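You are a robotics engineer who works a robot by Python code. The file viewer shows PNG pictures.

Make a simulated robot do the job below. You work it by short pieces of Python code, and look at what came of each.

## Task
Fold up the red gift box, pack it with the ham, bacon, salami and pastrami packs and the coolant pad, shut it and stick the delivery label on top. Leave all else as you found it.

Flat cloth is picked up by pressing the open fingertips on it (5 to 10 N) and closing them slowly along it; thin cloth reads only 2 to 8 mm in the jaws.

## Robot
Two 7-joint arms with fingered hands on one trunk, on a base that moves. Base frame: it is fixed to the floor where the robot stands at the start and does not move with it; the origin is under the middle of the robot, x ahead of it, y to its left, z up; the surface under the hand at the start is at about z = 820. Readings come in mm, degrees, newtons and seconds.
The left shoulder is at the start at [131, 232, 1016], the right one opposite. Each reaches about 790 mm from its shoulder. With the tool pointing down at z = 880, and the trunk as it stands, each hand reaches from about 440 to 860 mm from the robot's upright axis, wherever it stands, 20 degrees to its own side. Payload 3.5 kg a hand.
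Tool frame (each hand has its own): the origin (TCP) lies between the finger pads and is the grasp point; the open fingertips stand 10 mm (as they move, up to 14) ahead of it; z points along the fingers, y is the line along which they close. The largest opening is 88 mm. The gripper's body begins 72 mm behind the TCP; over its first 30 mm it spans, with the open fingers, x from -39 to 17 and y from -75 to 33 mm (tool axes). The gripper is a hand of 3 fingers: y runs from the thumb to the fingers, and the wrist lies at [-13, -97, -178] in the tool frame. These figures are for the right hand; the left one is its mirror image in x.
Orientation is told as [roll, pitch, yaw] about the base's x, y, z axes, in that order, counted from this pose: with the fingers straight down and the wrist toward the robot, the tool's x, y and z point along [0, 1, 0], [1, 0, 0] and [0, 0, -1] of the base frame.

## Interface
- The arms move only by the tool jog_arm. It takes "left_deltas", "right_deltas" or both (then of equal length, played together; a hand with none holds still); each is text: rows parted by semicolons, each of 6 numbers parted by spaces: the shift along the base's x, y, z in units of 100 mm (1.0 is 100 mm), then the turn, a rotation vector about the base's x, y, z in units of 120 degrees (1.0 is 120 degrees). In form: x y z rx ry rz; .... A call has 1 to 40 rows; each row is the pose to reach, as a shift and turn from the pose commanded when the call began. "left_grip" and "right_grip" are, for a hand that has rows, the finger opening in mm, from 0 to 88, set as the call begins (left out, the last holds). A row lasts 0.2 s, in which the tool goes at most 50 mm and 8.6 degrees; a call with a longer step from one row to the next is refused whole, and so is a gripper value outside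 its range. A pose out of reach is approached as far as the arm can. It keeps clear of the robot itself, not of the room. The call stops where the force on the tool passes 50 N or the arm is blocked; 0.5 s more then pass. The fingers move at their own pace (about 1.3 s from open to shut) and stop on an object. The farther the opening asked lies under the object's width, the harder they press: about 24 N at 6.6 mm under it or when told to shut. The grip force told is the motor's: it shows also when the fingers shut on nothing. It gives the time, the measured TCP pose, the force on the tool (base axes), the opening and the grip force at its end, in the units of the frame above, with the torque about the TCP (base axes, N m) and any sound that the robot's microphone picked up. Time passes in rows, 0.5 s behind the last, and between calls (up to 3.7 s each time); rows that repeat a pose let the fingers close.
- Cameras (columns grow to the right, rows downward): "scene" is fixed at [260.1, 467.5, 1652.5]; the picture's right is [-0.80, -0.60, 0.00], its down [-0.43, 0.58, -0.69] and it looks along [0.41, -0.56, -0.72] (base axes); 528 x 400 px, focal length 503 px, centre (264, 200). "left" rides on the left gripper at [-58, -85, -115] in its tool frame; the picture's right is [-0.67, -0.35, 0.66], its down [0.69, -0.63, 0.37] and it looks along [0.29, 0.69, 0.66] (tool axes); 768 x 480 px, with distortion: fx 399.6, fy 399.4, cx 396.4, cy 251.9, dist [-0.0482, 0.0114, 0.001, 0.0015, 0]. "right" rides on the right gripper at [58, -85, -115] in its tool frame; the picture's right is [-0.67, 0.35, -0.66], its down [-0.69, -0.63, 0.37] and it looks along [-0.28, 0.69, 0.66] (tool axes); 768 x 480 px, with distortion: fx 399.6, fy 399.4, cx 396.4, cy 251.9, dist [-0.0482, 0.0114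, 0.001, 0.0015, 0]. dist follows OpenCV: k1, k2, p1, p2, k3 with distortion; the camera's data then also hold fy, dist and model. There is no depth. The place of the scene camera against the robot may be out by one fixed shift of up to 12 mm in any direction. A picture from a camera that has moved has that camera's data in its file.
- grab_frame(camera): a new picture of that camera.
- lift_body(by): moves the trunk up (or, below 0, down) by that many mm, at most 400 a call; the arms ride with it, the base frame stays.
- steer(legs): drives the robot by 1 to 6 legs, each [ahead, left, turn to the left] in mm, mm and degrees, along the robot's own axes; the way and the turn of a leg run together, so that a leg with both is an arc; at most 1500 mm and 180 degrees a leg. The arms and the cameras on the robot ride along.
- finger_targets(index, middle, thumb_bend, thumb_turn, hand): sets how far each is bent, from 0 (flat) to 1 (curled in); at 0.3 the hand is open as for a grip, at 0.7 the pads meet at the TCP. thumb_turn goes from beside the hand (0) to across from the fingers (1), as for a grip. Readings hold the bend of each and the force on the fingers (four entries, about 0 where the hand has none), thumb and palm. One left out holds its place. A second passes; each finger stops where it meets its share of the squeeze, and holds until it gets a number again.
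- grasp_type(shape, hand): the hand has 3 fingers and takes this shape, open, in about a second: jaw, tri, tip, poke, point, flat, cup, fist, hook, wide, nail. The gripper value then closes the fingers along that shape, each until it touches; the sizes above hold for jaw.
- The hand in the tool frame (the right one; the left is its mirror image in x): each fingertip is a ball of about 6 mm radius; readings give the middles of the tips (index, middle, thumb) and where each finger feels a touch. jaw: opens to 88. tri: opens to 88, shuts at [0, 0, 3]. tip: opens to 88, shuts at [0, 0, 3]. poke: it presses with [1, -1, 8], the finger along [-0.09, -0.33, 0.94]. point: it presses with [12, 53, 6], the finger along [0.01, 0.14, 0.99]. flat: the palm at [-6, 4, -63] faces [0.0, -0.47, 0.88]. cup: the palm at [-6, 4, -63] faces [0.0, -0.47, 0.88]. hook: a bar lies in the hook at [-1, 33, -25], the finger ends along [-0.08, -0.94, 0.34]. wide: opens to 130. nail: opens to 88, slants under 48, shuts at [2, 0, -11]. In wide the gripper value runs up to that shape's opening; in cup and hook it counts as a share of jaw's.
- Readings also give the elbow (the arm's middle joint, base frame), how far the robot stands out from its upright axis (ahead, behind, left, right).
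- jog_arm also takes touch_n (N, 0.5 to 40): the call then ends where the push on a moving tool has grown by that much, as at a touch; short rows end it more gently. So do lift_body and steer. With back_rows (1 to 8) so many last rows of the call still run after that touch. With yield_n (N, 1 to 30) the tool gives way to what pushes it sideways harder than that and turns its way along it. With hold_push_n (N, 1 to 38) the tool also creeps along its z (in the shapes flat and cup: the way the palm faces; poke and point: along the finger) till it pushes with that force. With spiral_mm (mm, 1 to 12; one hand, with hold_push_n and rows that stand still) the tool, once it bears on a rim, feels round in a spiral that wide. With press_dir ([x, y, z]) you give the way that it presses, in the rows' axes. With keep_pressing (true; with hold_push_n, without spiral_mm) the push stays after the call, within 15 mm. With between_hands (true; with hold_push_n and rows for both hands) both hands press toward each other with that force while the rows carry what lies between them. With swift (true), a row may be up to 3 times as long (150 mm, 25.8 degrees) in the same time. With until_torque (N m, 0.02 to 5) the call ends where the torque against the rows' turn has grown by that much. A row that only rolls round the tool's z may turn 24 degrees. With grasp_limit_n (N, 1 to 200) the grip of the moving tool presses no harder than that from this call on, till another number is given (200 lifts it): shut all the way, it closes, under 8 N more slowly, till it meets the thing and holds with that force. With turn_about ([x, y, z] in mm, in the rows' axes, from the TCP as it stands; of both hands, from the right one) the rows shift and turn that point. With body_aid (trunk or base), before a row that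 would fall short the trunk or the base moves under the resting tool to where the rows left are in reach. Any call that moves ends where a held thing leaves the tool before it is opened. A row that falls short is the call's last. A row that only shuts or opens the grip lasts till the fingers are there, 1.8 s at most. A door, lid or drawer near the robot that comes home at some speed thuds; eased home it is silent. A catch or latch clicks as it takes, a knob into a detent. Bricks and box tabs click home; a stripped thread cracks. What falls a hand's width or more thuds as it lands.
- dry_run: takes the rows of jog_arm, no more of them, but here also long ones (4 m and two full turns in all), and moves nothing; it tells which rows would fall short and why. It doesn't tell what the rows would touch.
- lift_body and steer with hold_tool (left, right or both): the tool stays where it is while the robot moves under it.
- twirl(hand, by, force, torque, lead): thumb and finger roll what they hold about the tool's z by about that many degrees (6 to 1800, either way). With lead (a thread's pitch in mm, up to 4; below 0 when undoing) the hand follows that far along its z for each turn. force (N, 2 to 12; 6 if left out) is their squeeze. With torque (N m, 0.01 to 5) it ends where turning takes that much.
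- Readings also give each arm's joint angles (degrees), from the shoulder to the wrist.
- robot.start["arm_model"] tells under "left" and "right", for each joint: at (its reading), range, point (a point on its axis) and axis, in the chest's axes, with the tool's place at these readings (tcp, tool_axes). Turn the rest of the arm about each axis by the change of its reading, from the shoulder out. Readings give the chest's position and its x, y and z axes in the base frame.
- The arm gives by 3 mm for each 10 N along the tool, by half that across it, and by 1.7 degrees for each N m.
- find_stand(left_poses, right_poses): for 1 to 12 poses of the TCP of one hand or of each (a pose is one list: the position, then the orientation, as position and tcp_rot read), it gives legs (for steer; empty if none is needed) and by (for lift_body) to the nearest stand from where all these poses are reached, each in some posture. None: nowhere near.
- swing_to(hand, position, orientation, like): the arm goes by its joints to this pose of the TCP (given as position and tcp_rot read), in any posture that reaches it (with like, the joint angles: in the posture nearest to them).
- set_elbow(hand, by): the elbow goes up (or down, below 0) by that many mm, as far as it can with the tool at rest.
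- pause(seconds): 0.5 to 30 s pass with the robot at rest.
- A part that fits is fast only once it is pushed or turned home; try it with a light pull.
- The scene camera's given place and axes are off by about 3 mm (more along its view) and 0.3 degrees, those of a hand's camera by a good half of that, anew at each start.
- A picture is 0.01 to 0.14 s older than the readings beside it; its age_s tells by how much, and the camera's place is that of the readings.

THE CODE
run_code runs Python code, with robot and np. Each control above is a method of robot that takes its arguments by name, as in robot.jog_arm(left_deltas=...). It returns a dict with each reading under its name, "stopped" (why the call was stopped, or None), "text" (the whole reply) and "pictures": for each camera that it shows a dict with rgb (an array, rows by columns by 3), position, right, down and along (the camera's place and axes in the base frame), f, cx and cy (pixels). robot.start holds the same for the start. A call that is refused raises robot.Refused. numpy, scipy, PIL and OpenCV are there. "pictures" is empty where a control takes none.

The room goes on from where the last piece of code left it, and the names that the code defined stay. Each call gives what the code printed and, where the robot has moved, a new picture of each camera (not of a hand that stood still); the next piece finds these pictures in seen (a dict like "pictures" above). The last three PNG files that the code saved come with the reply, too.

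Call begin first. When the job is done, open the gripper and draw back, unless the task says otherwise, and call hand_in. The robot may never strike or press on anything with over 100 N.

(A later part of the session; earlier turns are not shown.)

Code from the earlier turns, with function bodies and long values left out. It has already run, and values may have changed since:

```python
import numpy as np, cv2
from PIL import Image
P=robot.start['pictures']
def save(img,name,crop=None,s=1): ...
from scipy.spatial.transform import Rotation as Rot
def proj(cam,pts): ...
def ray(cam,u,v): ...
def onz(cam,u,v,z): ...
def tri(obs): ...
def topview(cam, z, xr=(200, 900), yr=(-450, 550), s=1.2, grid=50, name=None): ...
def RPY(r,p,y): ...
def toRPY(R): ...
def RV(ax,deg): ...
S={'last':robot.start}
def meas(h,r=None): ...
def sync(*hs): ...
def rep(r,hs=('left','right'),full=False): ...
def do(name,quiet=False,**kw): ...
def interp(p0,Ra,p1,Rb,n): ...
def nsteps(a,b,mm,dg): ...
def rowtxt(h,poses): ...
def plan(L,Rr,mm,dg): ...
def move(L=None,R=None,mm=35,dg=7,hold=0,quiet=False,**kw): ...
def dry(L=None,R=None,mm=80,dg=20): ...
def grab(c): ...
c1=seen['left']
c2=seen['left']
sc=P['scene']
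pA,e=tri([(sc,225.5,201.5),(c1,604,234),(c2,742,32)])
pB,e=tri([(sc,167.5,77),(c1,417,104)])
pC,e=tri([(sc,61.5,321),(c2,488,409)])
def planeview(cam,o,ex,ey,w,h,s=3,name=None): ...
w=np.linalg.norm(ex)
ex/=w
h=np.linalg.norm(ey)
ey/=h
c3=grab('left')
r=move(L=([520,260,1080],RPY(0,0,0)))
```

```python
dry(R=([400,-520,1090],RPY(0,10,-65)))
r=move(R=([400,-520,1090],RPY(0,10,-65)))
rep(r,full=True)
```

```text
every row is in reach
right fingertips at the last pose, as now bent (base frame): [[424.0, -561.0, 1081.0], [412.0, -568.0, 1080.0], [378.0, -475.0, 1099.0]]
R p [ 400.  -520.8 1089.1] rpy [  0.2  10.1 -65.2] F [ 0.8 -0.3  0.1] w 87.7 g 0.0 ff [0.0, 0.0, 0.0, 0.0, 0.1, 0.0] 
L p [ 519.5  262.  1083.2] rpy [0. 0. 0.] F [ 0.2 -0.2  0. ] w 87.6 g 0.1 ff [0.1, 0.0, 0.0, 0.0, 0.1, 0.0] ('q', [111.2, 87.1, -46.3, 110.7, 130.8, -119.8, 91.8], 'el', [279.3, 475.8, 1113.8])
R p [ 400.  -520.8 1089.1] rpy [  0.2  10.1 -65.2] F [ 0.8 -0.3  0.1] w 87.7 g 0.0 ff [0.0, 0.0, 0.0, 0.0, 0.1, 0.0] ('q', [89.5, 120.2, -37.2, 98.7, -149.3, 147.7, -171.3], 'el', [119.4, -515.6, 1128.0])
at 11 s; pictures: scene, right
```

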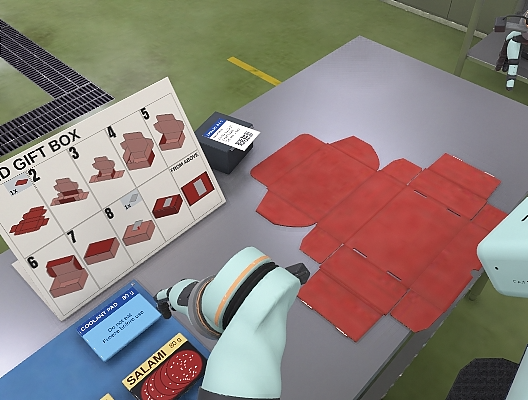

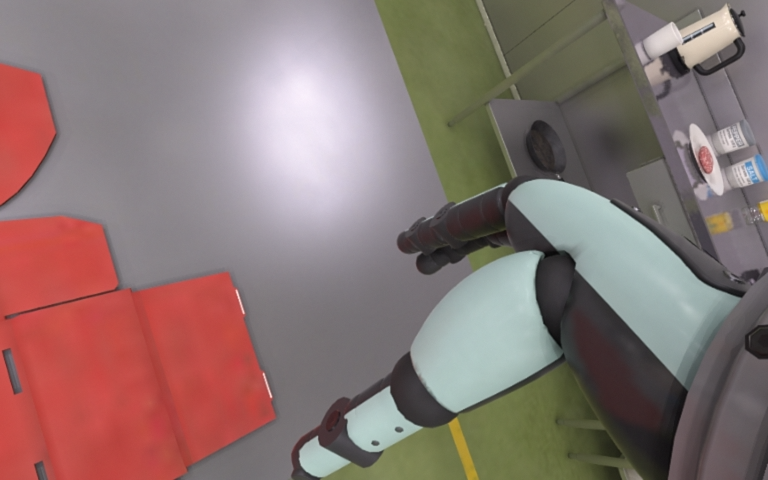

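```python
r=move(R=([500,-250,1080],RPY(0,0,0)),L=([500,250,1080],RPY(0,0,0)))
r=do('steer',legs=[[-135,0,0],[0,-210,0],[0,0,-6.4]])
print(r['text'])
```

```text
L p [ 500.2  250.  1082.1] rpy [ 0.   0.  -0.1] F [-0.4  0.5 -0.2] w 87.6 g 0.1 ff [0.1, 0.0, 0.0, 0.0, 0.1, 0.0] 
R p [ 501.7 -249.4 1082.3] rpy [ 0.1 -0.1 -0.2] F [0.1 0.8 0. ] w 87.7 g 0.1 ff [0.0, 0.0, 0.1, 0.1, 0.0, 0.0] 
L p [ 390.2  -23.2 1082.4] rpy [-0.1  0.1 -6.3] F [ 0.3 -0.7  0. ] w 87.6 g 0.1 ff [0.0, 0.0, 0.0, 0.1, 0.0, 0.0] 
R p [ 336.2 -519.7 1081.2] rpy [ 0.2  0.  -6.6] F [0.4 0.2 0.9] w 87.7 g 0.0 ff [0.0, 0.1, 0.0, 0.0, 0.1, 0.0] 
t: 18.3
left_position: [390.2, -23.2, 1082.4]
left_tcp_rot: [-0.1, 0.1, -6.3]
left_contact_force: [0.3, -0.7, 0.0]
left_wrist_torque: [0.04, -0.02, -0.02]
left_width: 87.6
left_grip_force: 0.1
left_shape: jaw
left_bend: [0.3, 0.3, 0.3, 0.97]
left_finger forces: [0.0, 0.0, 0.0, 0.1, 0.0, 0.0]
left_fingertips: [[-5.3, 49.0, 2.2], [9.0, 50.9, 2.3], [-0.1, -50.3, 1.0]]
left_joint angles: [114.0, 88.0, -47.2, 114.5, 133.8, -121.2, 96.5]
left_elbow: [192.3, 232.5, 1116.7]
right_position: [336.2, -519.7, 1081.2]
right_tcp_rot: [0.2, 0.0, -6.6]
right_contact_force: [0.4, 0.2, 0.9]
right_wrist_torque: [0.01, -0.02, 0.01]
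right_width: 87.7
right_grip_force: 0.0
right_shape: jaw
right_bend: [0.3, 0.3, 0.3, 0.97]
right_finger forces: [0.0, 0.1, 0.0, 0.0, 0.1, 0.0]
right_fingertips: [[6.2, 48.7, 2.4], [-8.4, 49.9, 2.5], [-0.4, -49.6, 1.9]]
right_joint angles: [111.2, 87.1, -43.4, 114.7, -131.7, 123.6, -167.6]
right_elbow: [89.4, -718.2, 1111.1]
trunk travel left (down, up): [-98.0, 357.0]
robot x, y, heading: [-137.2, -214.6, -6.3]
stands out: [565.0, 253.0, 545.0, 547.0]
chest position: [-60.6, -224.5, 1006.0]
chest axes: [[0.9378, -0.1031, -0.3316], [0.1095, 0.994, 0.0006], [0.3296, -0.0368, 0.9434]]
at 18 s; pictures: scene, right, left
```

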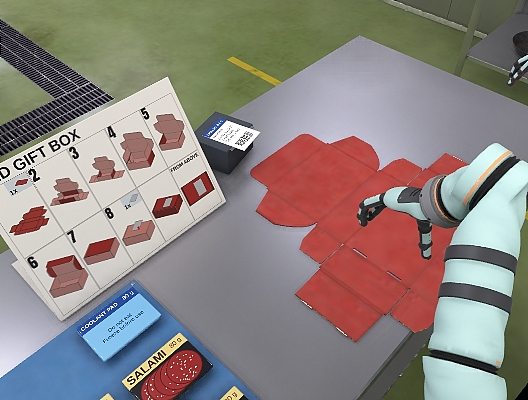

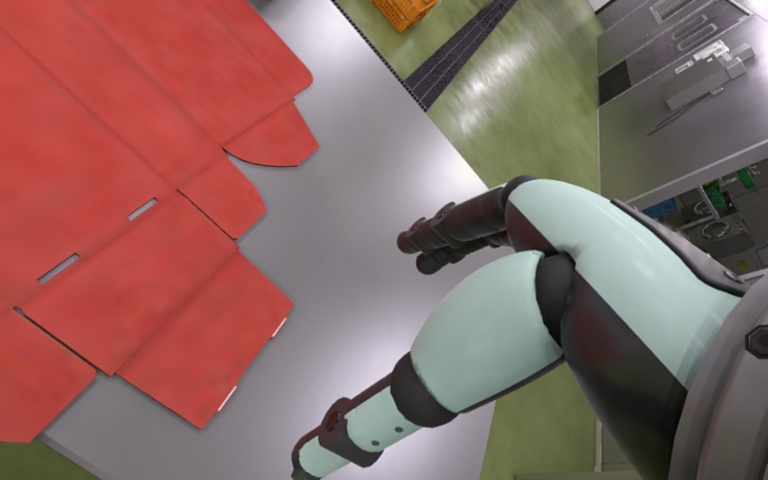

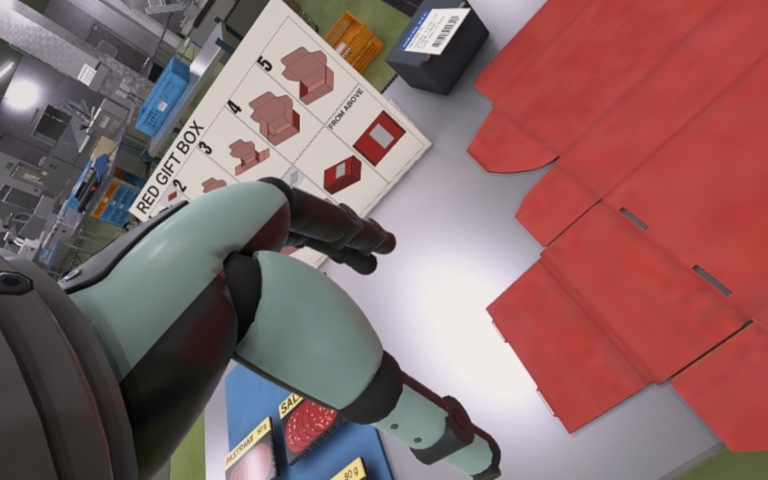

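```python
va,vb=seen['left'],seen['right']
r=move(L=([390,-110,1080],RPY(0,10,-55)),R=([350,-430,1080],RPY(0,10,42)))
rep(r,full=True)
vc,vd=grab('left'),grab('right')
topview(vc,822,name='a.png',xr=(230,880),yr=(-620,80),s=1.6);
topview(vd,822,name='b.png',xr=(230,880),yr=(-620,80),s=1.6);
```

```text
OFF left 45.3 24.6
t: 19.7
left_position: [392.5, -64.8, 1081.5]
left_tcp_rot: [1.1, 5.0, -30.8]
left_contact_force: [0.7, -0.4, 0.4]
left_wrist_torque: [-0.02, -0.02, -0.01]
left_width: 87.6
left_grip_force: 0.0
left_shape: jaw
left_bend: [0.3, 0.3, 0.3, 0.97]
left_finger forces: [0.0, 0.0, 0.1, 0.1, 0.1, 0.0]
left_f
OFF right 54.4 30.1
t: 19.7
left_position: [392.5, -64.8, 1081.5]
left_tcp_rot: [1.1, 5.0, -30.8]
left_contact_force: [0.7, -0.4, 0.4]
left_wrist_torque: [-0.02, -0.02, -0.01]
left_width: 87.6
left_grip_force: 0.0
left_shape: jaw
left_bend: [0.3, 0.3, 0.3, 0.97]
left_finger forces: [0.0, 0.0, 0.1, 0.1, 0.1, 0.0]
left_f
L p [ 392.5  -64.8 1081.5] rpy [  1.1   5.  -30.8] F [ 0.7 -0.4  0.4] w 87.6 g 0.0 ff [0.0, 0.0, 0.1, 0.1, 0.1, 0.0] 
R p [ 342.5 -483.9 1080.3] rpy [-1.   3.9 12.4] F [-0.4 -0.3  0.2] w 87.7 g 0.1 ff [0.0, 0.0, 0.0, 0.0, 0.0, 0.0] 
L p [ 392.5  -64.8 1081.5] rpy [  1.1   5.  -30.8] F [ 0.7 -0.4  0.4] w 87.6 g 0.0 ff [0.0, 0.0, 0.1, 0.1, 0.1, 0.0] ('q', [110.8, 79.2, -42.6, 107.4, 138.9, -119.0, 74.4], 'el', [225.3, 203.8, 1107.9])
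R p [ 342.5 -483.9 1080.3] rpy [-1.   3.9 12.4] F [-0.4 -0.3  0.2] w 87.7 g 0.1 ff [0.0, 0.0, 0.0, 0.0, 0.0, 0.0] ('q', [151.6, 88.5, -95.4, 111.0, -100.0, 93.0, -172.1], 'el', [61.0, -701.2, 1181.9])
at 20 s; pictures: scene, right, left, a.png, b.png
```

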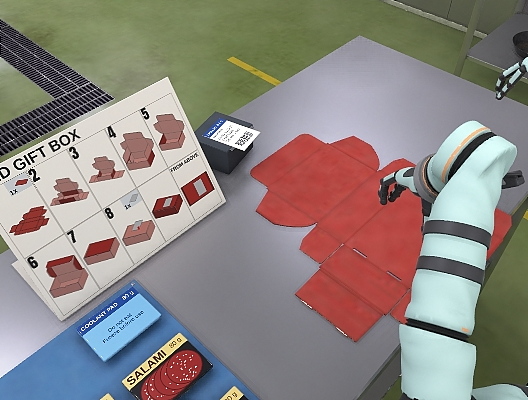

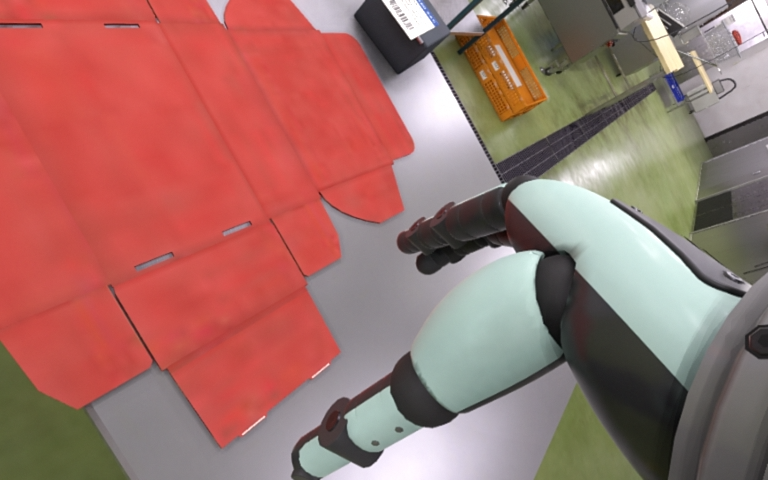

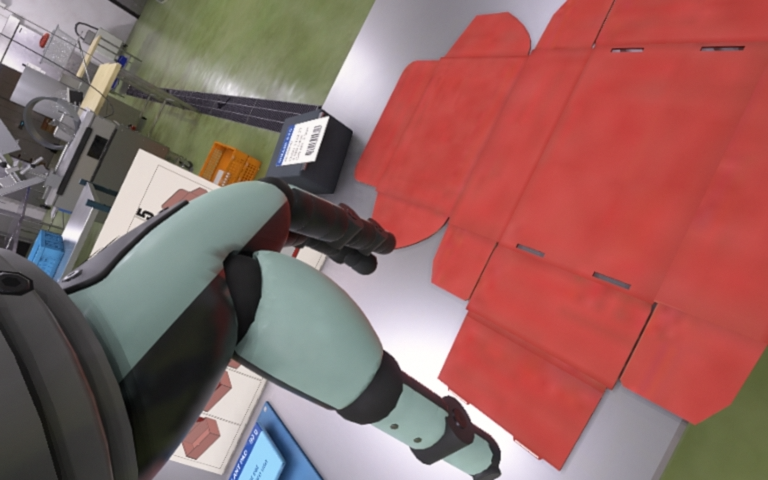

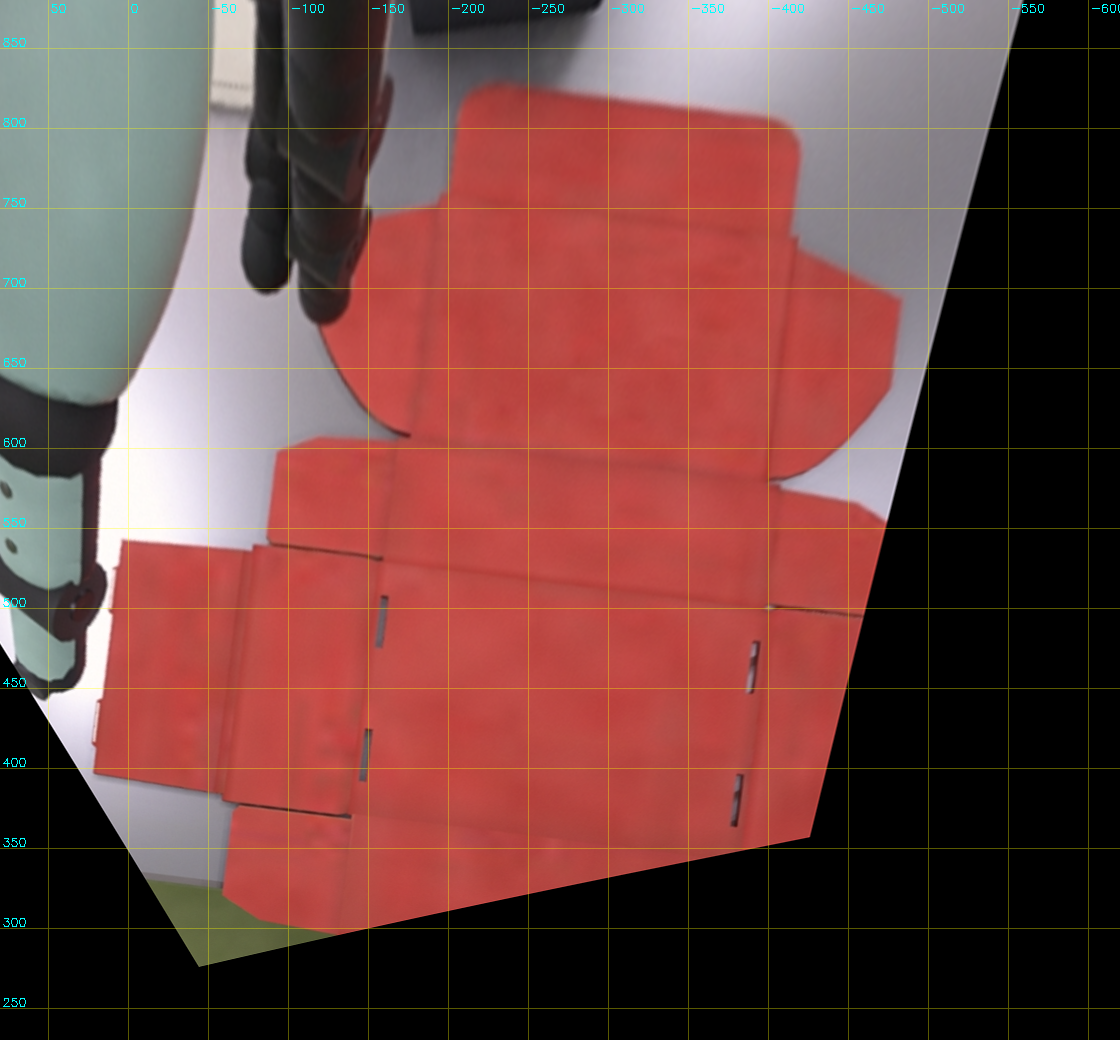

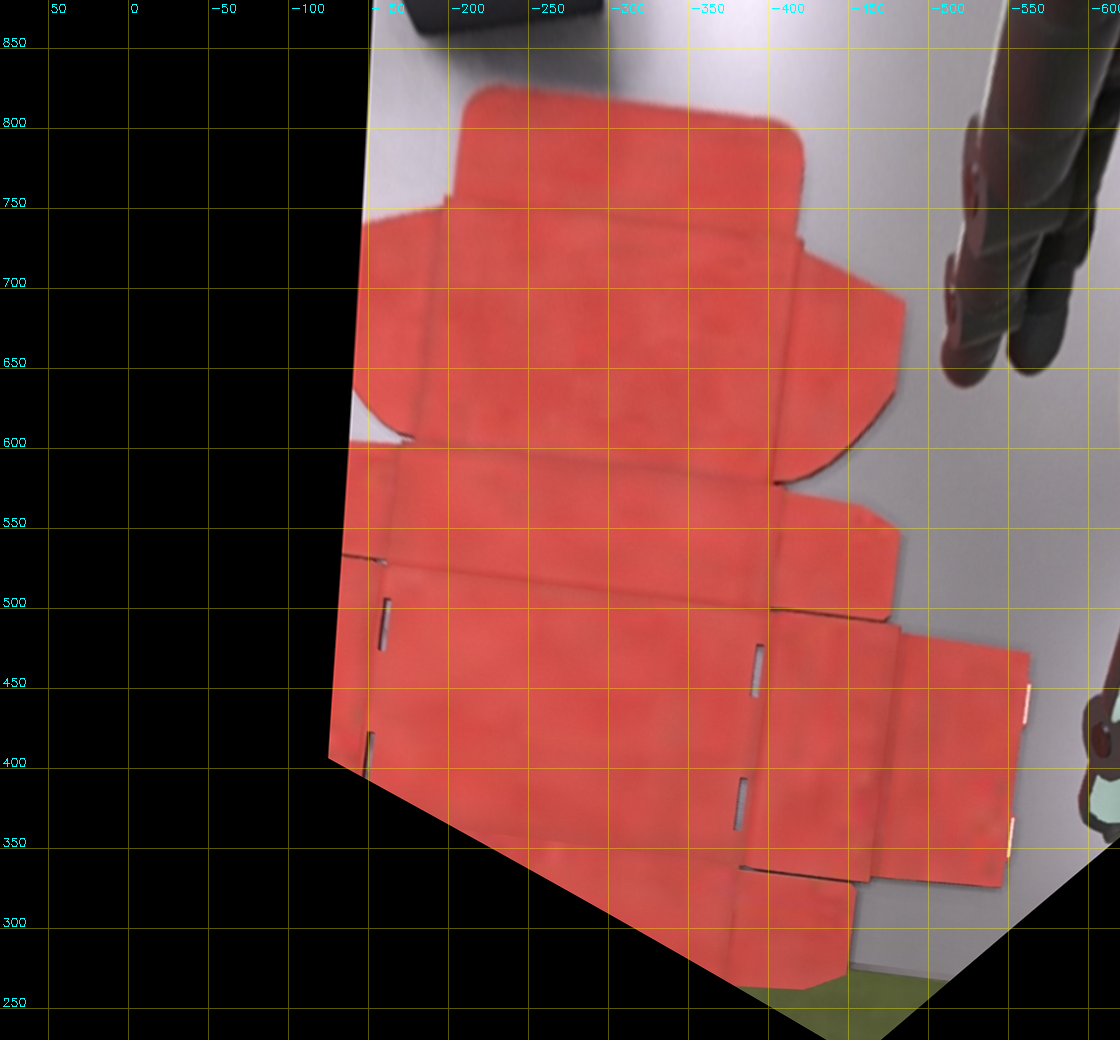

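```python
def T(*obs):
    p,e=tri(obs);print(p,np.array(e));return p
pr,pl=P['right'],P['left']
print('slots L back'); T((va,620,209),(vc,517,246),(vd,139,25))
T((va,731,293),(vc,630,286),)
print('floor corners')
BL=T((va,602,200),(vc,498,242),(vd,157,22),(pr,68,283))
FL=T((va,751,321),(vc,655,303))
BR=T((vb,177,189),(vd,270,218),(vc,594,46))
FR=T((vb,15,307),(vd,110,285))
print('left inner corners')
T((va,486,309),(vc,439,377),(pl,711,185))
T((va,571,434),(vc,560,471))
print('left outer corners')
T((va,540,255),(vc,467,307));T((va,657,384),(vc,612,389))
print('right inner')
T((vb,293,304),(vd,340,353));T((vb,202,429),(vd,222,448))
print('right outer')
T((vb,239,246),(vd,307,284));T((vb,111,376),(vd,163,371))
print('dust flaps')
T((va,467,151),(pr,206,138));T((vb,319,147),(vd,403,210),(vc,476,15))
print('ears')
T((va,515,216),(vc,432,281));T((vb,266,212),(vd,341,256))
print('tuck')
T((va,492,101),(vc,378,187),(pr,268,177));T((vb,295,97),(vd,393,162),(vc,440,59),(pr,381,310))
```

```text
slots L back
[ 508.3 -159.8  819.3] [0.2 0.1 0.3]
[ 386.7 -143.5  840.8] [0.5 0.5]
floor corners
[ 530.3 -159.5  819.1] [1.3 1.3 1.3 2. ]
[ 369.5 -138.4  820.2] [0.7 0.7]
[ 499.9 -400.8  821.2] [0.7 0.6 0.1]
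[ 330.3 -388.4  858.5] [0.2 0.2]
left inner corners
[542.6   3.9 819.1] [1.1 1.2 0.1]
[385.7  11.8 861.1] [0.5 0.5]
left outer corners
[649.7 -80.5 643.6] [1.1 1.1]
[393.  -55.9 758.4] [0.2 0.2]
right inner
[ 409.6 -530.3  928.6] [0.2 0.2]
[ 313.8 -528.5  886.3] [0. 0.]
right outer
[ 449.  -476.   885.9] [0.2 0.2]
[ 317.  -460.7  883.2] [0.1 0.1]
dust flaps
[ 742.8 -125.2  813.3] [0.1 0.1]
[ 694.8 -486.1  817.7] [1.8 0.2 2. ]
ears
[637.4 -96.5 769.6] [0.4 0.4]
[ 500.5 -476.5  882. ] [1.9 1.9]
tuck
[ 766.2 -202.8  814.4] [2.2 1.3 0.9]
[ 733.3 -419.7  820. ] [1.  0.5 2.7 3.3]
at 20 s; pictures: none, as the robot has not moved
```

```python
BF={'o':np.array([434.4,-270.,820.]),'th':-7.3}
def Rb(): return RV([0,0,1],BF['th'])
def W(p): return BF['o']+np.array(p,float)@Rb().T
def B(p): return (np.array(p,float)-BF['o'])@Rb()
def WR(r,p,y): return Rb()@RPY(r,p,y)
def boxview(cams,z=0,xr=(-180,420),yr=(-310,310),s=2,grid=20,name=None,lab=2):
    H=int((xr[1]-xr[0])*s);Wd=int((yr[1]-yr[0])*s)
    X=xr[1]-np.arange(H)/s;Y=yr[1]-np.arange(Wd)/s
    XX,YY=np.meshgrid(X,Y,indexing='ij')
    pts=W(np.stack([XX.ravel(),YY.ravel(),np.full(XX.size,z)],-1))
    if isinstance(cams,dict): cams=[cams]
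    ims=[]
    for cam in cams:
        uv=proj(cam,pts).reshape(H,Wd,2).astype(np.float32)
        ims.append(cv2.remap(cam['rgb'],uv[...,0],uv[...,1],cv2.INTER_CUBIC))
    im=ims[0].copy()
    if len(ims)>1:
        m=(YY<0)|(im.sum(-1)==0);m&=ims[1].sum(-1)>0;im[m]=ims[1][m]
    if grid:
        ov=im.copy()
        xs=np.arange(np.ceil(xr[0]/grid)*grid,xr[1],grid);ys=np.arange(np.ceil(yr[0]/grid)*grid,yr[1],grid)
        for x in xs: r=int(round((xr[1]-x)*s));cv2.line(ov,(0,r),(Wd,r),(255,255,0),1)
        for y in ys: c=int(round((yr[1]-y)*s));cv2.line(ov,(c,0),(c,H),(255,255,0),1)
        im=cv2.addWeighted(ov,.25,im,.75,0)
        for x in xs: cv2.putText(im,str(int(x)),(2,int(round((xr[1]-x)*s))-2),0,.38,(0,255,255),1)
        for y in ys[::lab]: cv2.putText(im,str(int(y)),(int(round((yr[1]-y)*s))+2,12),0,.38,(0,255,255),1)
    if name: Image.fromarray(im).save(name)
    return im
boxview([vc,vd],name='a.png');
boxview(vc,xr=(-160,180),yr=(60,300),s=4,grid=10,name='b.png');
```

```text
at 20 s; pictures: a.png, b.png
```

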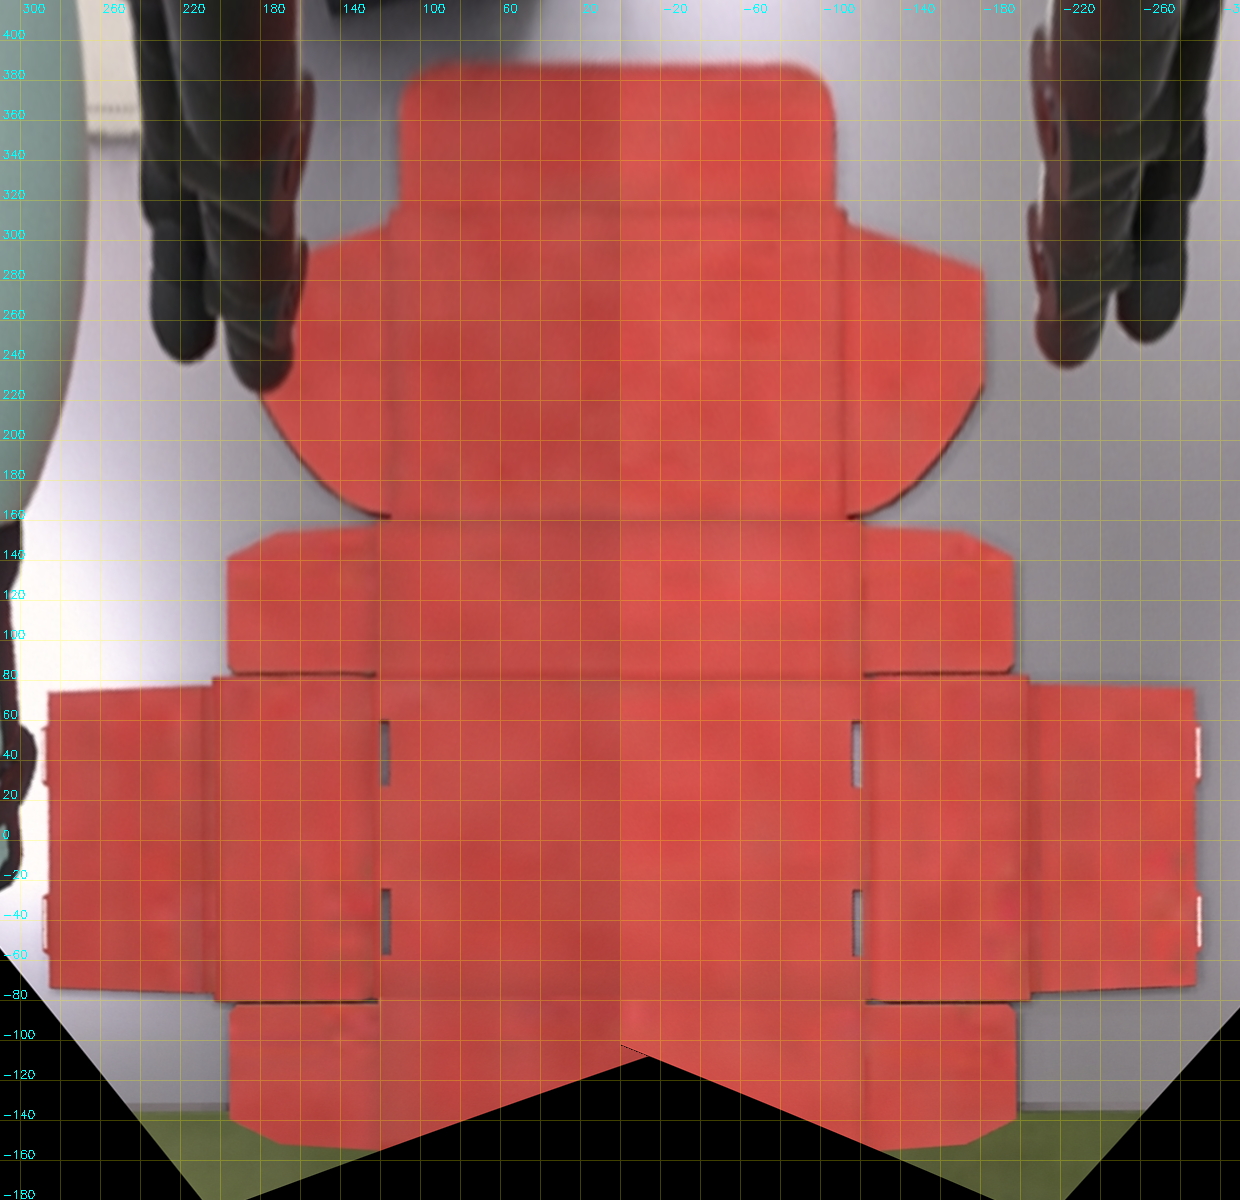

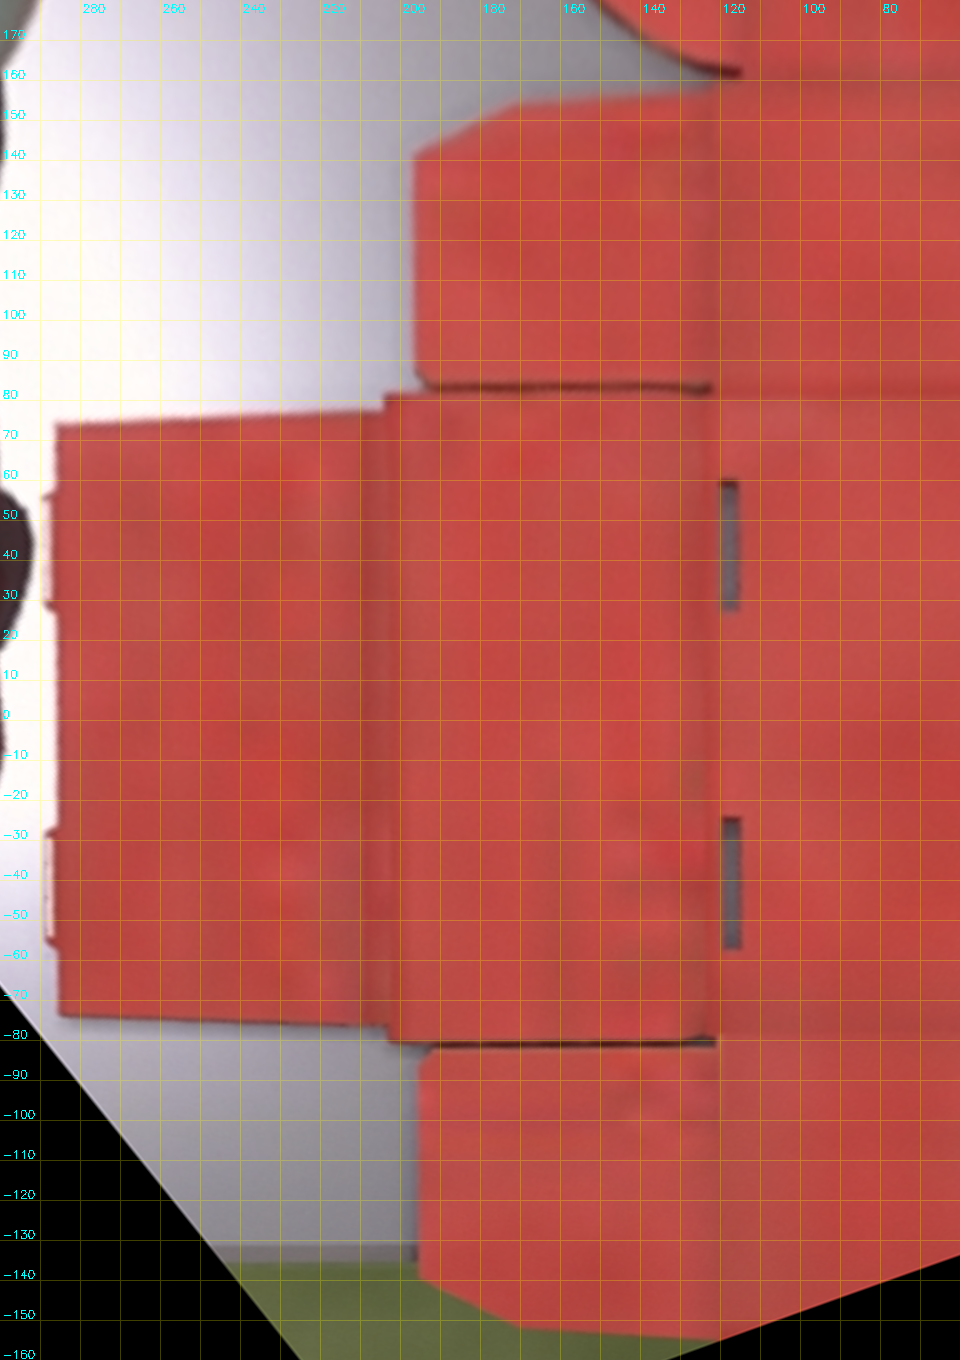

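```python
AM=robot.start['arm_model']
def chest(r=None):
    r=r or S['last'];return np.array(r['chest position'],float),np.array(r['chest axes'],float).T
def fk(h,q,ch=None,pts=False):
    m=AM[h];Rm=np.eye(3);t=np.zeros(3);J=[];PP=[]
    for i in range(7):
        a=np.array(m['axis'][i]);a=a/np.linalg.norm(a);p=np.array(m['point'][i])
        J.append((Rm@a,Rm@p+t))
        Ri=Rot.from_rotvec(a*np.radians(q[i]-m['at'][i])).as_matrix()
        t=Rm@(p-Ri@p)+t;Rm=Rm@Ri
    p=Rm@np.array(m['tcp'])+t;Rt=Rm@np.array(m['tool_axes']).T
    cp,cR=ch or chest()
    J=[(cR@a,cR@b+cp) for a,b in J]
    return (cR@p+cp,cR@Rt,J)
def ik(h,p,R,q0,ch=None,it=80,qn=None):
    q=np.array(q0,float);lim=np.array(AM[h]['range'])
    for k in range(it):
        pp,RR,J=fk(h,q,ch)
        e=np.r_[(p-pp)/300,Rot.from_matrix(R@RR.T).as_rotvec()]
        Jm=np.array([np.r_[np.cross(a,pp-b)/300,a] for a,b in J]).T
        Jp=Jm.T@np.linalg.inv(Jm@Jm.T+1e-3*np.eye(6))
        dq=Jp@e
        if qn is not None: dq+=(np.eye(7)-Jp@Jm)@np.radians(qn-q)*.2
        dq=np.degrees(dq);dq*=min(1,15/(np.abs(dq).max()+1e-9));q=np.clip(q+dq,lim[:,0],lim[:,1])
    pp,RR,J=fk(h,q,ch)
    return q,np.linalg.norm(p-pp),np.degrees(Rot.from_matrix(R@RR.T).magnitude()),J
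for h in('left','right'):
    p,R_,J=fk(h,S['last'][h+'_joint angles']);print(p,toRPY(R_),J[3][1],meas(h)[0],S['last'][h+'_elbow'])
r=do('lift_body',by=120)
print(r['text'])
```

```text
[ 388.6  -65.  1083.8] [  1.2   4.8 -30.8] [ 228.9  202.5 1107.5] [ 392.5  -64.8 1081.5] [225.3, 203.8, 1107.9]
[ 337.7 -483.2 1084. ] [-1.2  3.7 12.4] [  60.3 -700.9 1179.9] [ 342.5 -483.9 1080.3] [61.0, -701.2, 1181.9]
L p [ 392.3  -66.4 1200.6] rpy [  1.2   5.  -30.7] F [-0.5  0.6 -0.5] w 87.6 g 0.1 ff [0.0, 0.1, 0.1, 0.0, 0.0, 0.1] 
R p [ 331.7 -482.8 1215.6] rpy [-1.3  2.  12.4] F [-0.6 -0.3 -0.3] w 87.7 g 0.1 ff [0.1, 0.0, 0.1, 0.0, 0.0, 0.0] 
t: 21.7
left_position: [392.3, -66.4, 1200.6]
left_tcp_rot: [1.2, 5.0, -30.7]
left_contact_force: [-0.5, 0.6, -0.5]
left_wrist_torque: [-0.02, 0.0, -0.02]
left_width: 87.6
left_grip_force: 0.1
left_shape: jaw
left_bend: [0.3, 0.3, 0.3, 0.97]
left_finger forces: [0.0, 0.1, 0.1, 0.0, 0.0, 0.1]
left_fingertips: [[-5.3, 49.0, 2.2], [9.0, 50.9, 2.3], [-0.1, -50.3, 1.0]]
left_joint angles: [105.2, 74.8, -56.9, 99.4, 129.9, -104.3, 60.6]
left_elbow: [180.1, 198.0, 1261.4]
right_position: [331.7, -482.8, 1215.6]
right_tcp_rot: [-1.3, 2.0, 12.4]
right_contact_force: [-0.6, -0.3, -0.3]
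right_wrist_torque: [-0.01, 0.02, -0.01]
right_width: 87.7
right_grip_force: 0.1
right_shape: jaw
right_bend: [0.3, 0.3, 0.3, 0.97]
right_finger forces: [0.1, 0.0, 0.1, 0.0, 0.0, 0.0]
right_fingertips: [[6.2, 48.7, 2.4], [-8.4, 49.9, 2.5], [-0.4, -49.6, 1.9]]
right_joint angles: [146.7, 81.0, -109.5, 104.0, -91.4, 78.3, -172.3]
right_elbow: [7.6, -675.5, 1349.9]
trunk travel left (down, up): [-218.0, 237.0]
robot x, y, heading: [-137.3, -214.6, -6.3]
stands out: [574.0, 253.0, 513.0, 515.0]
chest position: [-115.7, -217.8, 1139.5]
chest axes: [[0.9824, -0.108, -0.1521], [0.1093, 0.994, 0.0], [0.1512, -0.0166, 0.9884]]
the right hand was carried 10.0 mm aside
at 22 s; pictures: scene, right, left
```

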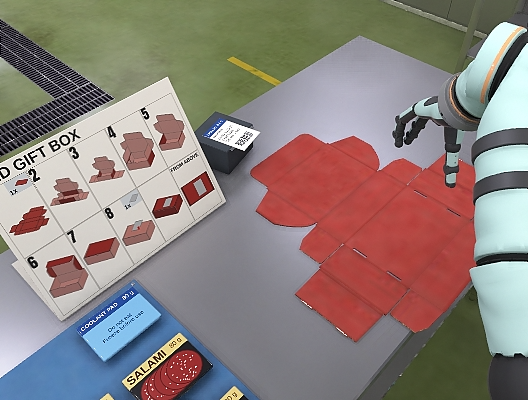

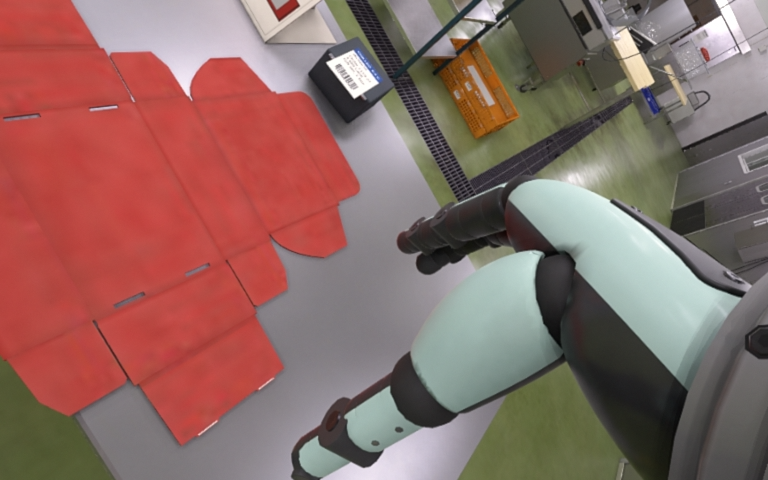

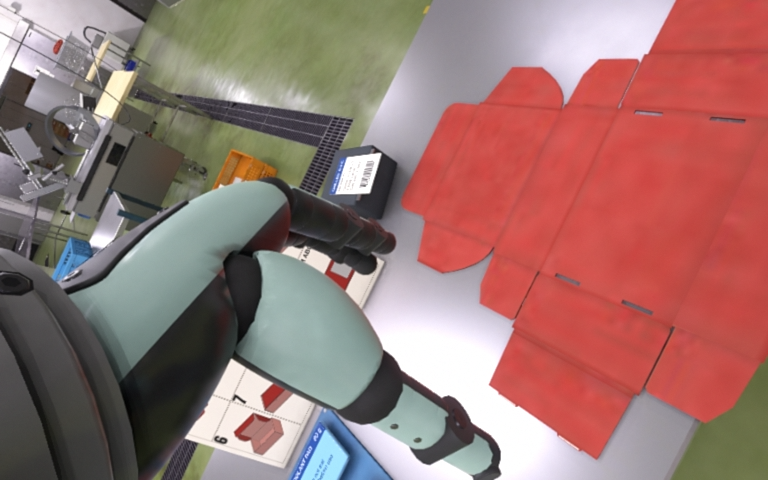

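```python
QN={'left':np.array([70,55,-20,100,90,-60,70.]),'right':np.array([70,55,-20,100,-90,60,166.])}
QF={'left':np.array([70,55,-20,100,-90,60,-110.]),'right':np.array([70,55,-20,100,90,-60,-14.])}
for pos,rpy in [((0,60,10),(0,0,0)),((0,60,10),(0,0,-45)),((0,60,10),(0,0,-90)),((-160,60,0),(0,-60,0)),((0,280,10),(0,0,-90)),((0,280,10),(-50,0,-60)),((120,200,10),(0,-20,-60)),((120,100,150),(0,0,-45)),((0,100,80),(0,0,30))]:
    print(pos,rpy)
    for h,sg in(('left',1),('right',-1)):
        p=W([pos[0],sg*pos[1],pos[2]]);R_=WR(sg*rpy[0],rpy[1],sg*rpy[2])
        for Q in(QN,QF):
            q,e,ea,J=ik(h,p,R_,Q[h],qn=Q[h]);print('  ',h,q,round(e,1),round(ea,1),B(J[3][1]))
```

```text
(0, 60, 10) (0, 0, 0)
   left [ 61.3  31.7 -55.1  91.2  55.5 -93.1  91.6] 0.1 0.0 [-254.2  312.9  175.7]
   left [  78.9   39.   -80.7   91.7 -161.9   78.6 -120.9] 0.1 0.0 [-222.6  320.6  261. ]
   right [  53.4   27.7  -45.3   96.  -164.    91.6  172. ] 72.7 43.0 [-265.9 -331.8  139. ]
   right [  47.8   12.2  -30.5   89.    39.1 -104.9   76.6] 0.1 0.0 [-289.5 -266.6   99. ]
(0, 60, 10) (0, 0, -45)
   left [ 60.4  37.5 -51.6  85.5  76.3 -65.9  24.7] 0.1 0.0 [-261.1  342.4  186.2]
   left [  75.1   44.7  -75.7   86.  -124.2   47.9 -172. ] 2.2 3.7 [-237.5  352.4  256.8]
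   right [  62.5   36.6  -54.9   85.8 -141.6   65.   172. ] 2.0 3.4 [-241.9 -359.3  192. ]
   right [ 56.3  31.1 -43.6  85.5  70.9 -73.6  27.3] 0.1 0.0 [-256.4 -344.6  158.2]
(0, 60, 10) (0, 0, -90)
   left [ 61.7  24.1 -32.9  60.7 106.6 -94.  -33.2] 0.3 0.0 [-246.5  280.8  172.3]
   left [  79.    21.5  -58.7   29.1  -95.6   82.7 -172. ] 60.9 111.4 [-210.   234.7  241.2]
   right [  70.8   32.3  -58.2   62.5 -101.8   74.   102.4] 0.2 0.0 [-218.1 -325.4  219.4]
   right [ 63.8  26.  -40.3  62.1 108.1 -86.8 -31.6] 0.1 0.0 [-231.3 -308.8  182.3]
(-160, 60, 0) (0, -60, 0)
   left [  32.9   33.2  -83.3  112.3  -35.2 -108.9  133.7] 0.2 0.0 [-382.5  351.1   73.5]
   left [ 113.6  -23.  -147.   109.9 -164.   135.3  -26.2] 19.4 23.1 [-286.4    2.6  308.4]
   right [ -16.4   -6.8  -34.1  107.5 -115.6  -31.3  112.6] 0.1 0.0 [-615.  -206.4   34. ]
   right [-18.9 -10.4 -31.8 107.4  40.6  27.1 -75.7] 0.2 0.0 [-623.  -188.2   40.8]
(0, 280, 10) (0, 0, -90)
   left [  55.6   38.6  -16.1   50.8  118.1 -114.2  -48.1] 0.3 0.0 [-274.7  363.5  183.3]
   left [  73.3   39.6  -56.7   17.6  -92.7  103.9 -172. ] 58.7 147.0 [-231.1  332.6  246.6]
   right [ 61.5  52.7 -50.8  59.7 -95.5  88.4  73.3] 0.3 0.1 [-266.3 -431.4  231.4]
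   right [  54.4   44.8  -28.7   59.1  123.9 -102.3  -47. ] 0.2 0.0 [-272.5 -413.2  191.4]
(0, 280, 10) (-50, 0, -60)
   left [  65.1   30.8   25.8   17.    99.  -139.4   -5.2] 49.4 8.6 [-243.5  333.2  213.1]
   left [  65.5   41.7  -52.2   19.8  -83.7  120.  -167.7] 66.5 109.1 [-251.6  354.   217.8]
   right [ 74.8  32.8 -56.7   2.  -96.  127.5  73.8] 35.2 5.3 [-209.8 -321.4  240.4]
   right [  70.4   31.6   10.9    5.7  109.5 -132.5  -11.6] 35.1 4.0 [-217.3 -345.6  239.1]
(120, 200, 10) (0, -20, -60)
   left [ 71.5  24.9  -5.5  13.1 106.8 -77.8 -66.5] 6.6 0.0 [-220.5  280.6  228.4]
   left [  73.8   28.2  -32.     7.6  -86.    76.2 -172. ] 54.2 123.7 [-218.   282.9  237.3]
   right [ 65.6  31.1 -31.5  30.1 -91.5  67.   83.9] 0.8 0.1 [-226.9 -333.8  204.1]
   right [ 64.   26.5 -12.2  29.6 108.1 -73.4 -56.9] 0.6 0.1 [-228.2 -321.1  193.9]
(120, 100, 150) (0, 0, -45)
   left [ 81.1  28.3 -35.1  47.2  92.9 -82.4   2. ] 0.3 0.0 [-206.4  270.5  273.4]
   left [  91.    33.4  -64.1   41.2 -101.9   68.5 -172. ] 28.3 50.8 [-201.8  274.   320.6]
   right [  86.6   34.   -56.3   50.3 -114.9   70.9  146.3] 0.2 0.0 [-194.7 -307.7  302.7]
   right [ 81.   28.5 -37.5  49.9  91.7 -81.    6.8] 0.1 0.0 [-196.6 -293.8  272.7]
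(0, 100, 80) (0, 0, 30)
   left [  74.1   36.3  -60.8   93.5   78.5 -121.7  134.7] 0.2 0.0 [-226.   315.4  241.6]
   left [  94.2   41.7  -89.1   93.9 -155.4   99.4 -102.7] 0.1 0.0 [-211.   310.6  338.4]
   right [  64.2   36.6  -48.2  103.1 -164.   115.9  172. ] 89.5 68.0 [-236.2 -357.7  202.3]
   right [  49.   -10.5   -5.1   90.6   14.8 -129.4   86.8] 0.2 0.0 [-309.6 -161.3  100.6]
at 22 s; pictures: none, as the robot has not moved
```

```python
p=W([-40,-230,330]);R_=WR(0,-20,35)
q,e,ea,J=ik('right',p,R_,QF['right'],qn=QF['right']);print(q,e,ea)
try:
    r=do('swing_to',hand='right',position=list(map(float,p)),orientation=list(map(float,toRPY(R_))),like=list(map(float,q)))
    rep(r,full=True)
except robot.Refused as ex_: print(ex_)
```

```text
[ 65.   80.  -25.5 113.  105.2 -69.9  37.1] 0.08025287224287309 0.017699887794947054
L p [ 390.9  -65.4 1201.2] rpy [  1.2   5.  -30.7] F [-0.9  0.   0.4] w 87.6 g 0.0 ff [0.0, 0.1, 0.0, 0.1, 0.0, 0.1] 
R p [ 365.  -492.9 1148.6] rpy [  0.3 -20.1  28. ] F [-0.1  0.1 -0.1] w 87.7 g 0.0 ff [0.0, 0.0, 0.1, 0.0, 0.1, 0.1] 
L p [ 390.9  -65.4 1201.2] rpy [  1.2   5.  -30.7] F [-0.9  0.   0.4] w 87.6 g 0.0 ff [0.0, 0.1, 0.0, 0.1, 0.0, 0.1] ('q', [105.2, 74.9, -56.9, 99.5, 130.0, -104.4, 60.6], 'el', [177.5, 198.0, 1262.0])
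R p [ 365.  -492.9 1148.6] rpy [  0.3 -20.1  28. ] F [-0.1  0.1 -0.1] w 87.7 g 0.0 ff [0.0, 0.0, 0.1, 0.0, 0.1, 0.1] ('q', [64.7, 81.0, -25.7, 113.9, 105.4, -68.8, 37.0], 'el', [30.3, -739.8, 1163.7])
at 25 s; pictures: scene, right
```

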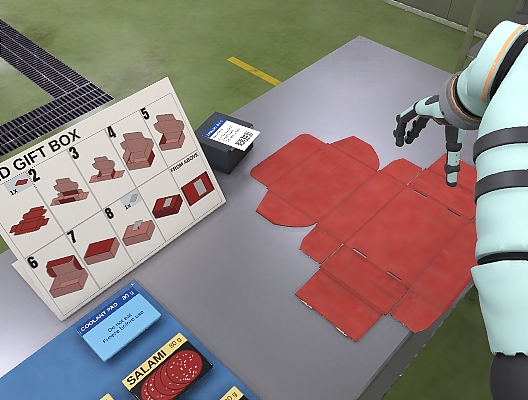

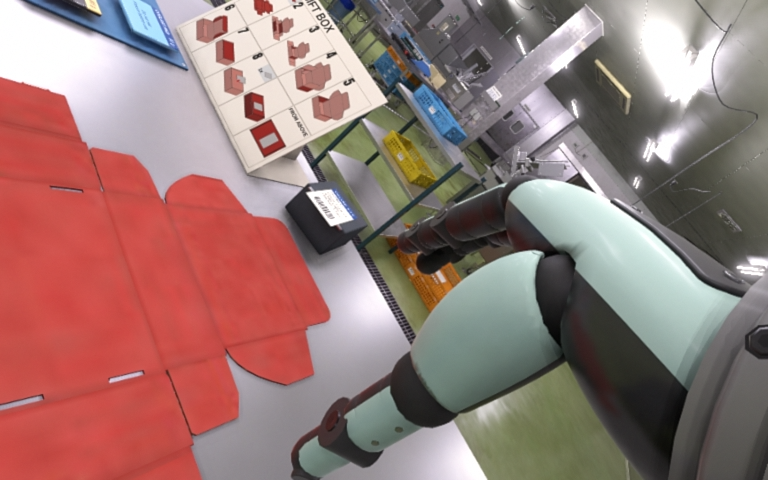

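```python
r=move(L=(W([0,70,220]),WR(0,0,0)),R=(W([0,-230,220]),WR(0,-20,80)))
rep(r,full=True)
def sideview(cam,h,name=None,s=2.2):
    p,R_=meas(h)
    # plane x_tool=0 ; image right = +y tool, down = +z tool
    o=p+R_@np.array([0,-140,-200.])
    im=np.ascontiguousarray(planeview(cam,o,R_[:,1],R_[:,2],260,240,s))
    ov=im.copy()
    for y in range(-140,121,20):
        c=int((y+140)*s);cv2.line(ov,(c,0),(c,im.shape[0]),(255,255,0),1)
    for z in range(-200,41,20):
        c=int((z+200)*s);cv2.line(ov,(0,c),(im.shape[1],c),(255,255,0),1)
    im=cv2.addWeighted(ov,.3,im,.7,0)
    for y in range(-120,121,40): cv2.putText(im,str(y),(int((y+140)*s),12),0,.4,(255,0,0),1)
    for z in range(-160,41,40): cv2.putText(im,str(z),(0,int((z+200)*s)),0,.4,(255,0,0),1)
    return im
ims=[sideview(grab('right'),'left')]
for sh in('poke','point','flat'):
    r=do('grasp_type',quiet=True,shape=sh,hand='left');print(sh,r['left_fingertips'],r['left_bend'],r['left_width'])
    ims.append(sideview(grab('right'),'left'))
Image.fromarray(np.vstack([np.hstack(ims[:2]),np.hstack(ims[2:])])).save('a.png')
```

```text
L p [ 442.4 -202.  1040.5] rpy [-0.2  0.  -7.2] F [ 0.  -0.7  0. ] w 87.6 g 0.0 ff [0.0, 0.0, 0.0, 0.0, 0.1, 0.1] 
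R p [ 403.1 -498.5 1042. ] rpy [ -0.3 -19.8  72.7] F [0.7 0.  0.3] w 87.7 g 0.0 ff [0.1, 0.1, 0.0, 0.0, 0.1, 0.0] 
L p [ 442.4 -202.  1040.5] rpy [-0.2  0.  -7.2] F [ 0.  -0.7  0. ] w 87.6 g 0.0 ff [0.0, 0.0, 0.0, 0.0, 0.1, 0.1] ('q', [99.3, 50.1, -72.4, 99.5, 93.3, -95.0, 101.6], 'el', [252.0, 94.8, 1206.2])
R p [ 403.1 -498.5 1042. ] rpy [ -0.3 -19.8  72.7] F [0.7 0.  0.3] w 87.7 g 0.0 ff [0.1, 0.1, 0.0, 0.0, 0.1, 0.0] ('q', [61.2, 58.3, -24.5, 78.2, 142.9, -92.9, -25.7], 'el', [101.1, -686.9, 1083.3])
poke [[-0.8, 3.9, 4.1], [7.6, -3.1, -34.8], [-11.0, 2.8, -30.5]] [0.68, 0.9, 1.0, 0.91] 0.1
point [[-11.3, 54.3, 0.3], [8.3, -5.5, -46.1], [-14.9, 26.5, -22.1]] [0.28, 0.98, 0.99, 0.62] 0.1
flat [[-8.8, 78.6, -18.6], [9.1, 81.7, -10.1], [-34.3, 47.3, -39.4]] [0.03, 0.06, 0.33, 0.24] 80.4
at 31 s; pictures: scene, right, left, a.png
```

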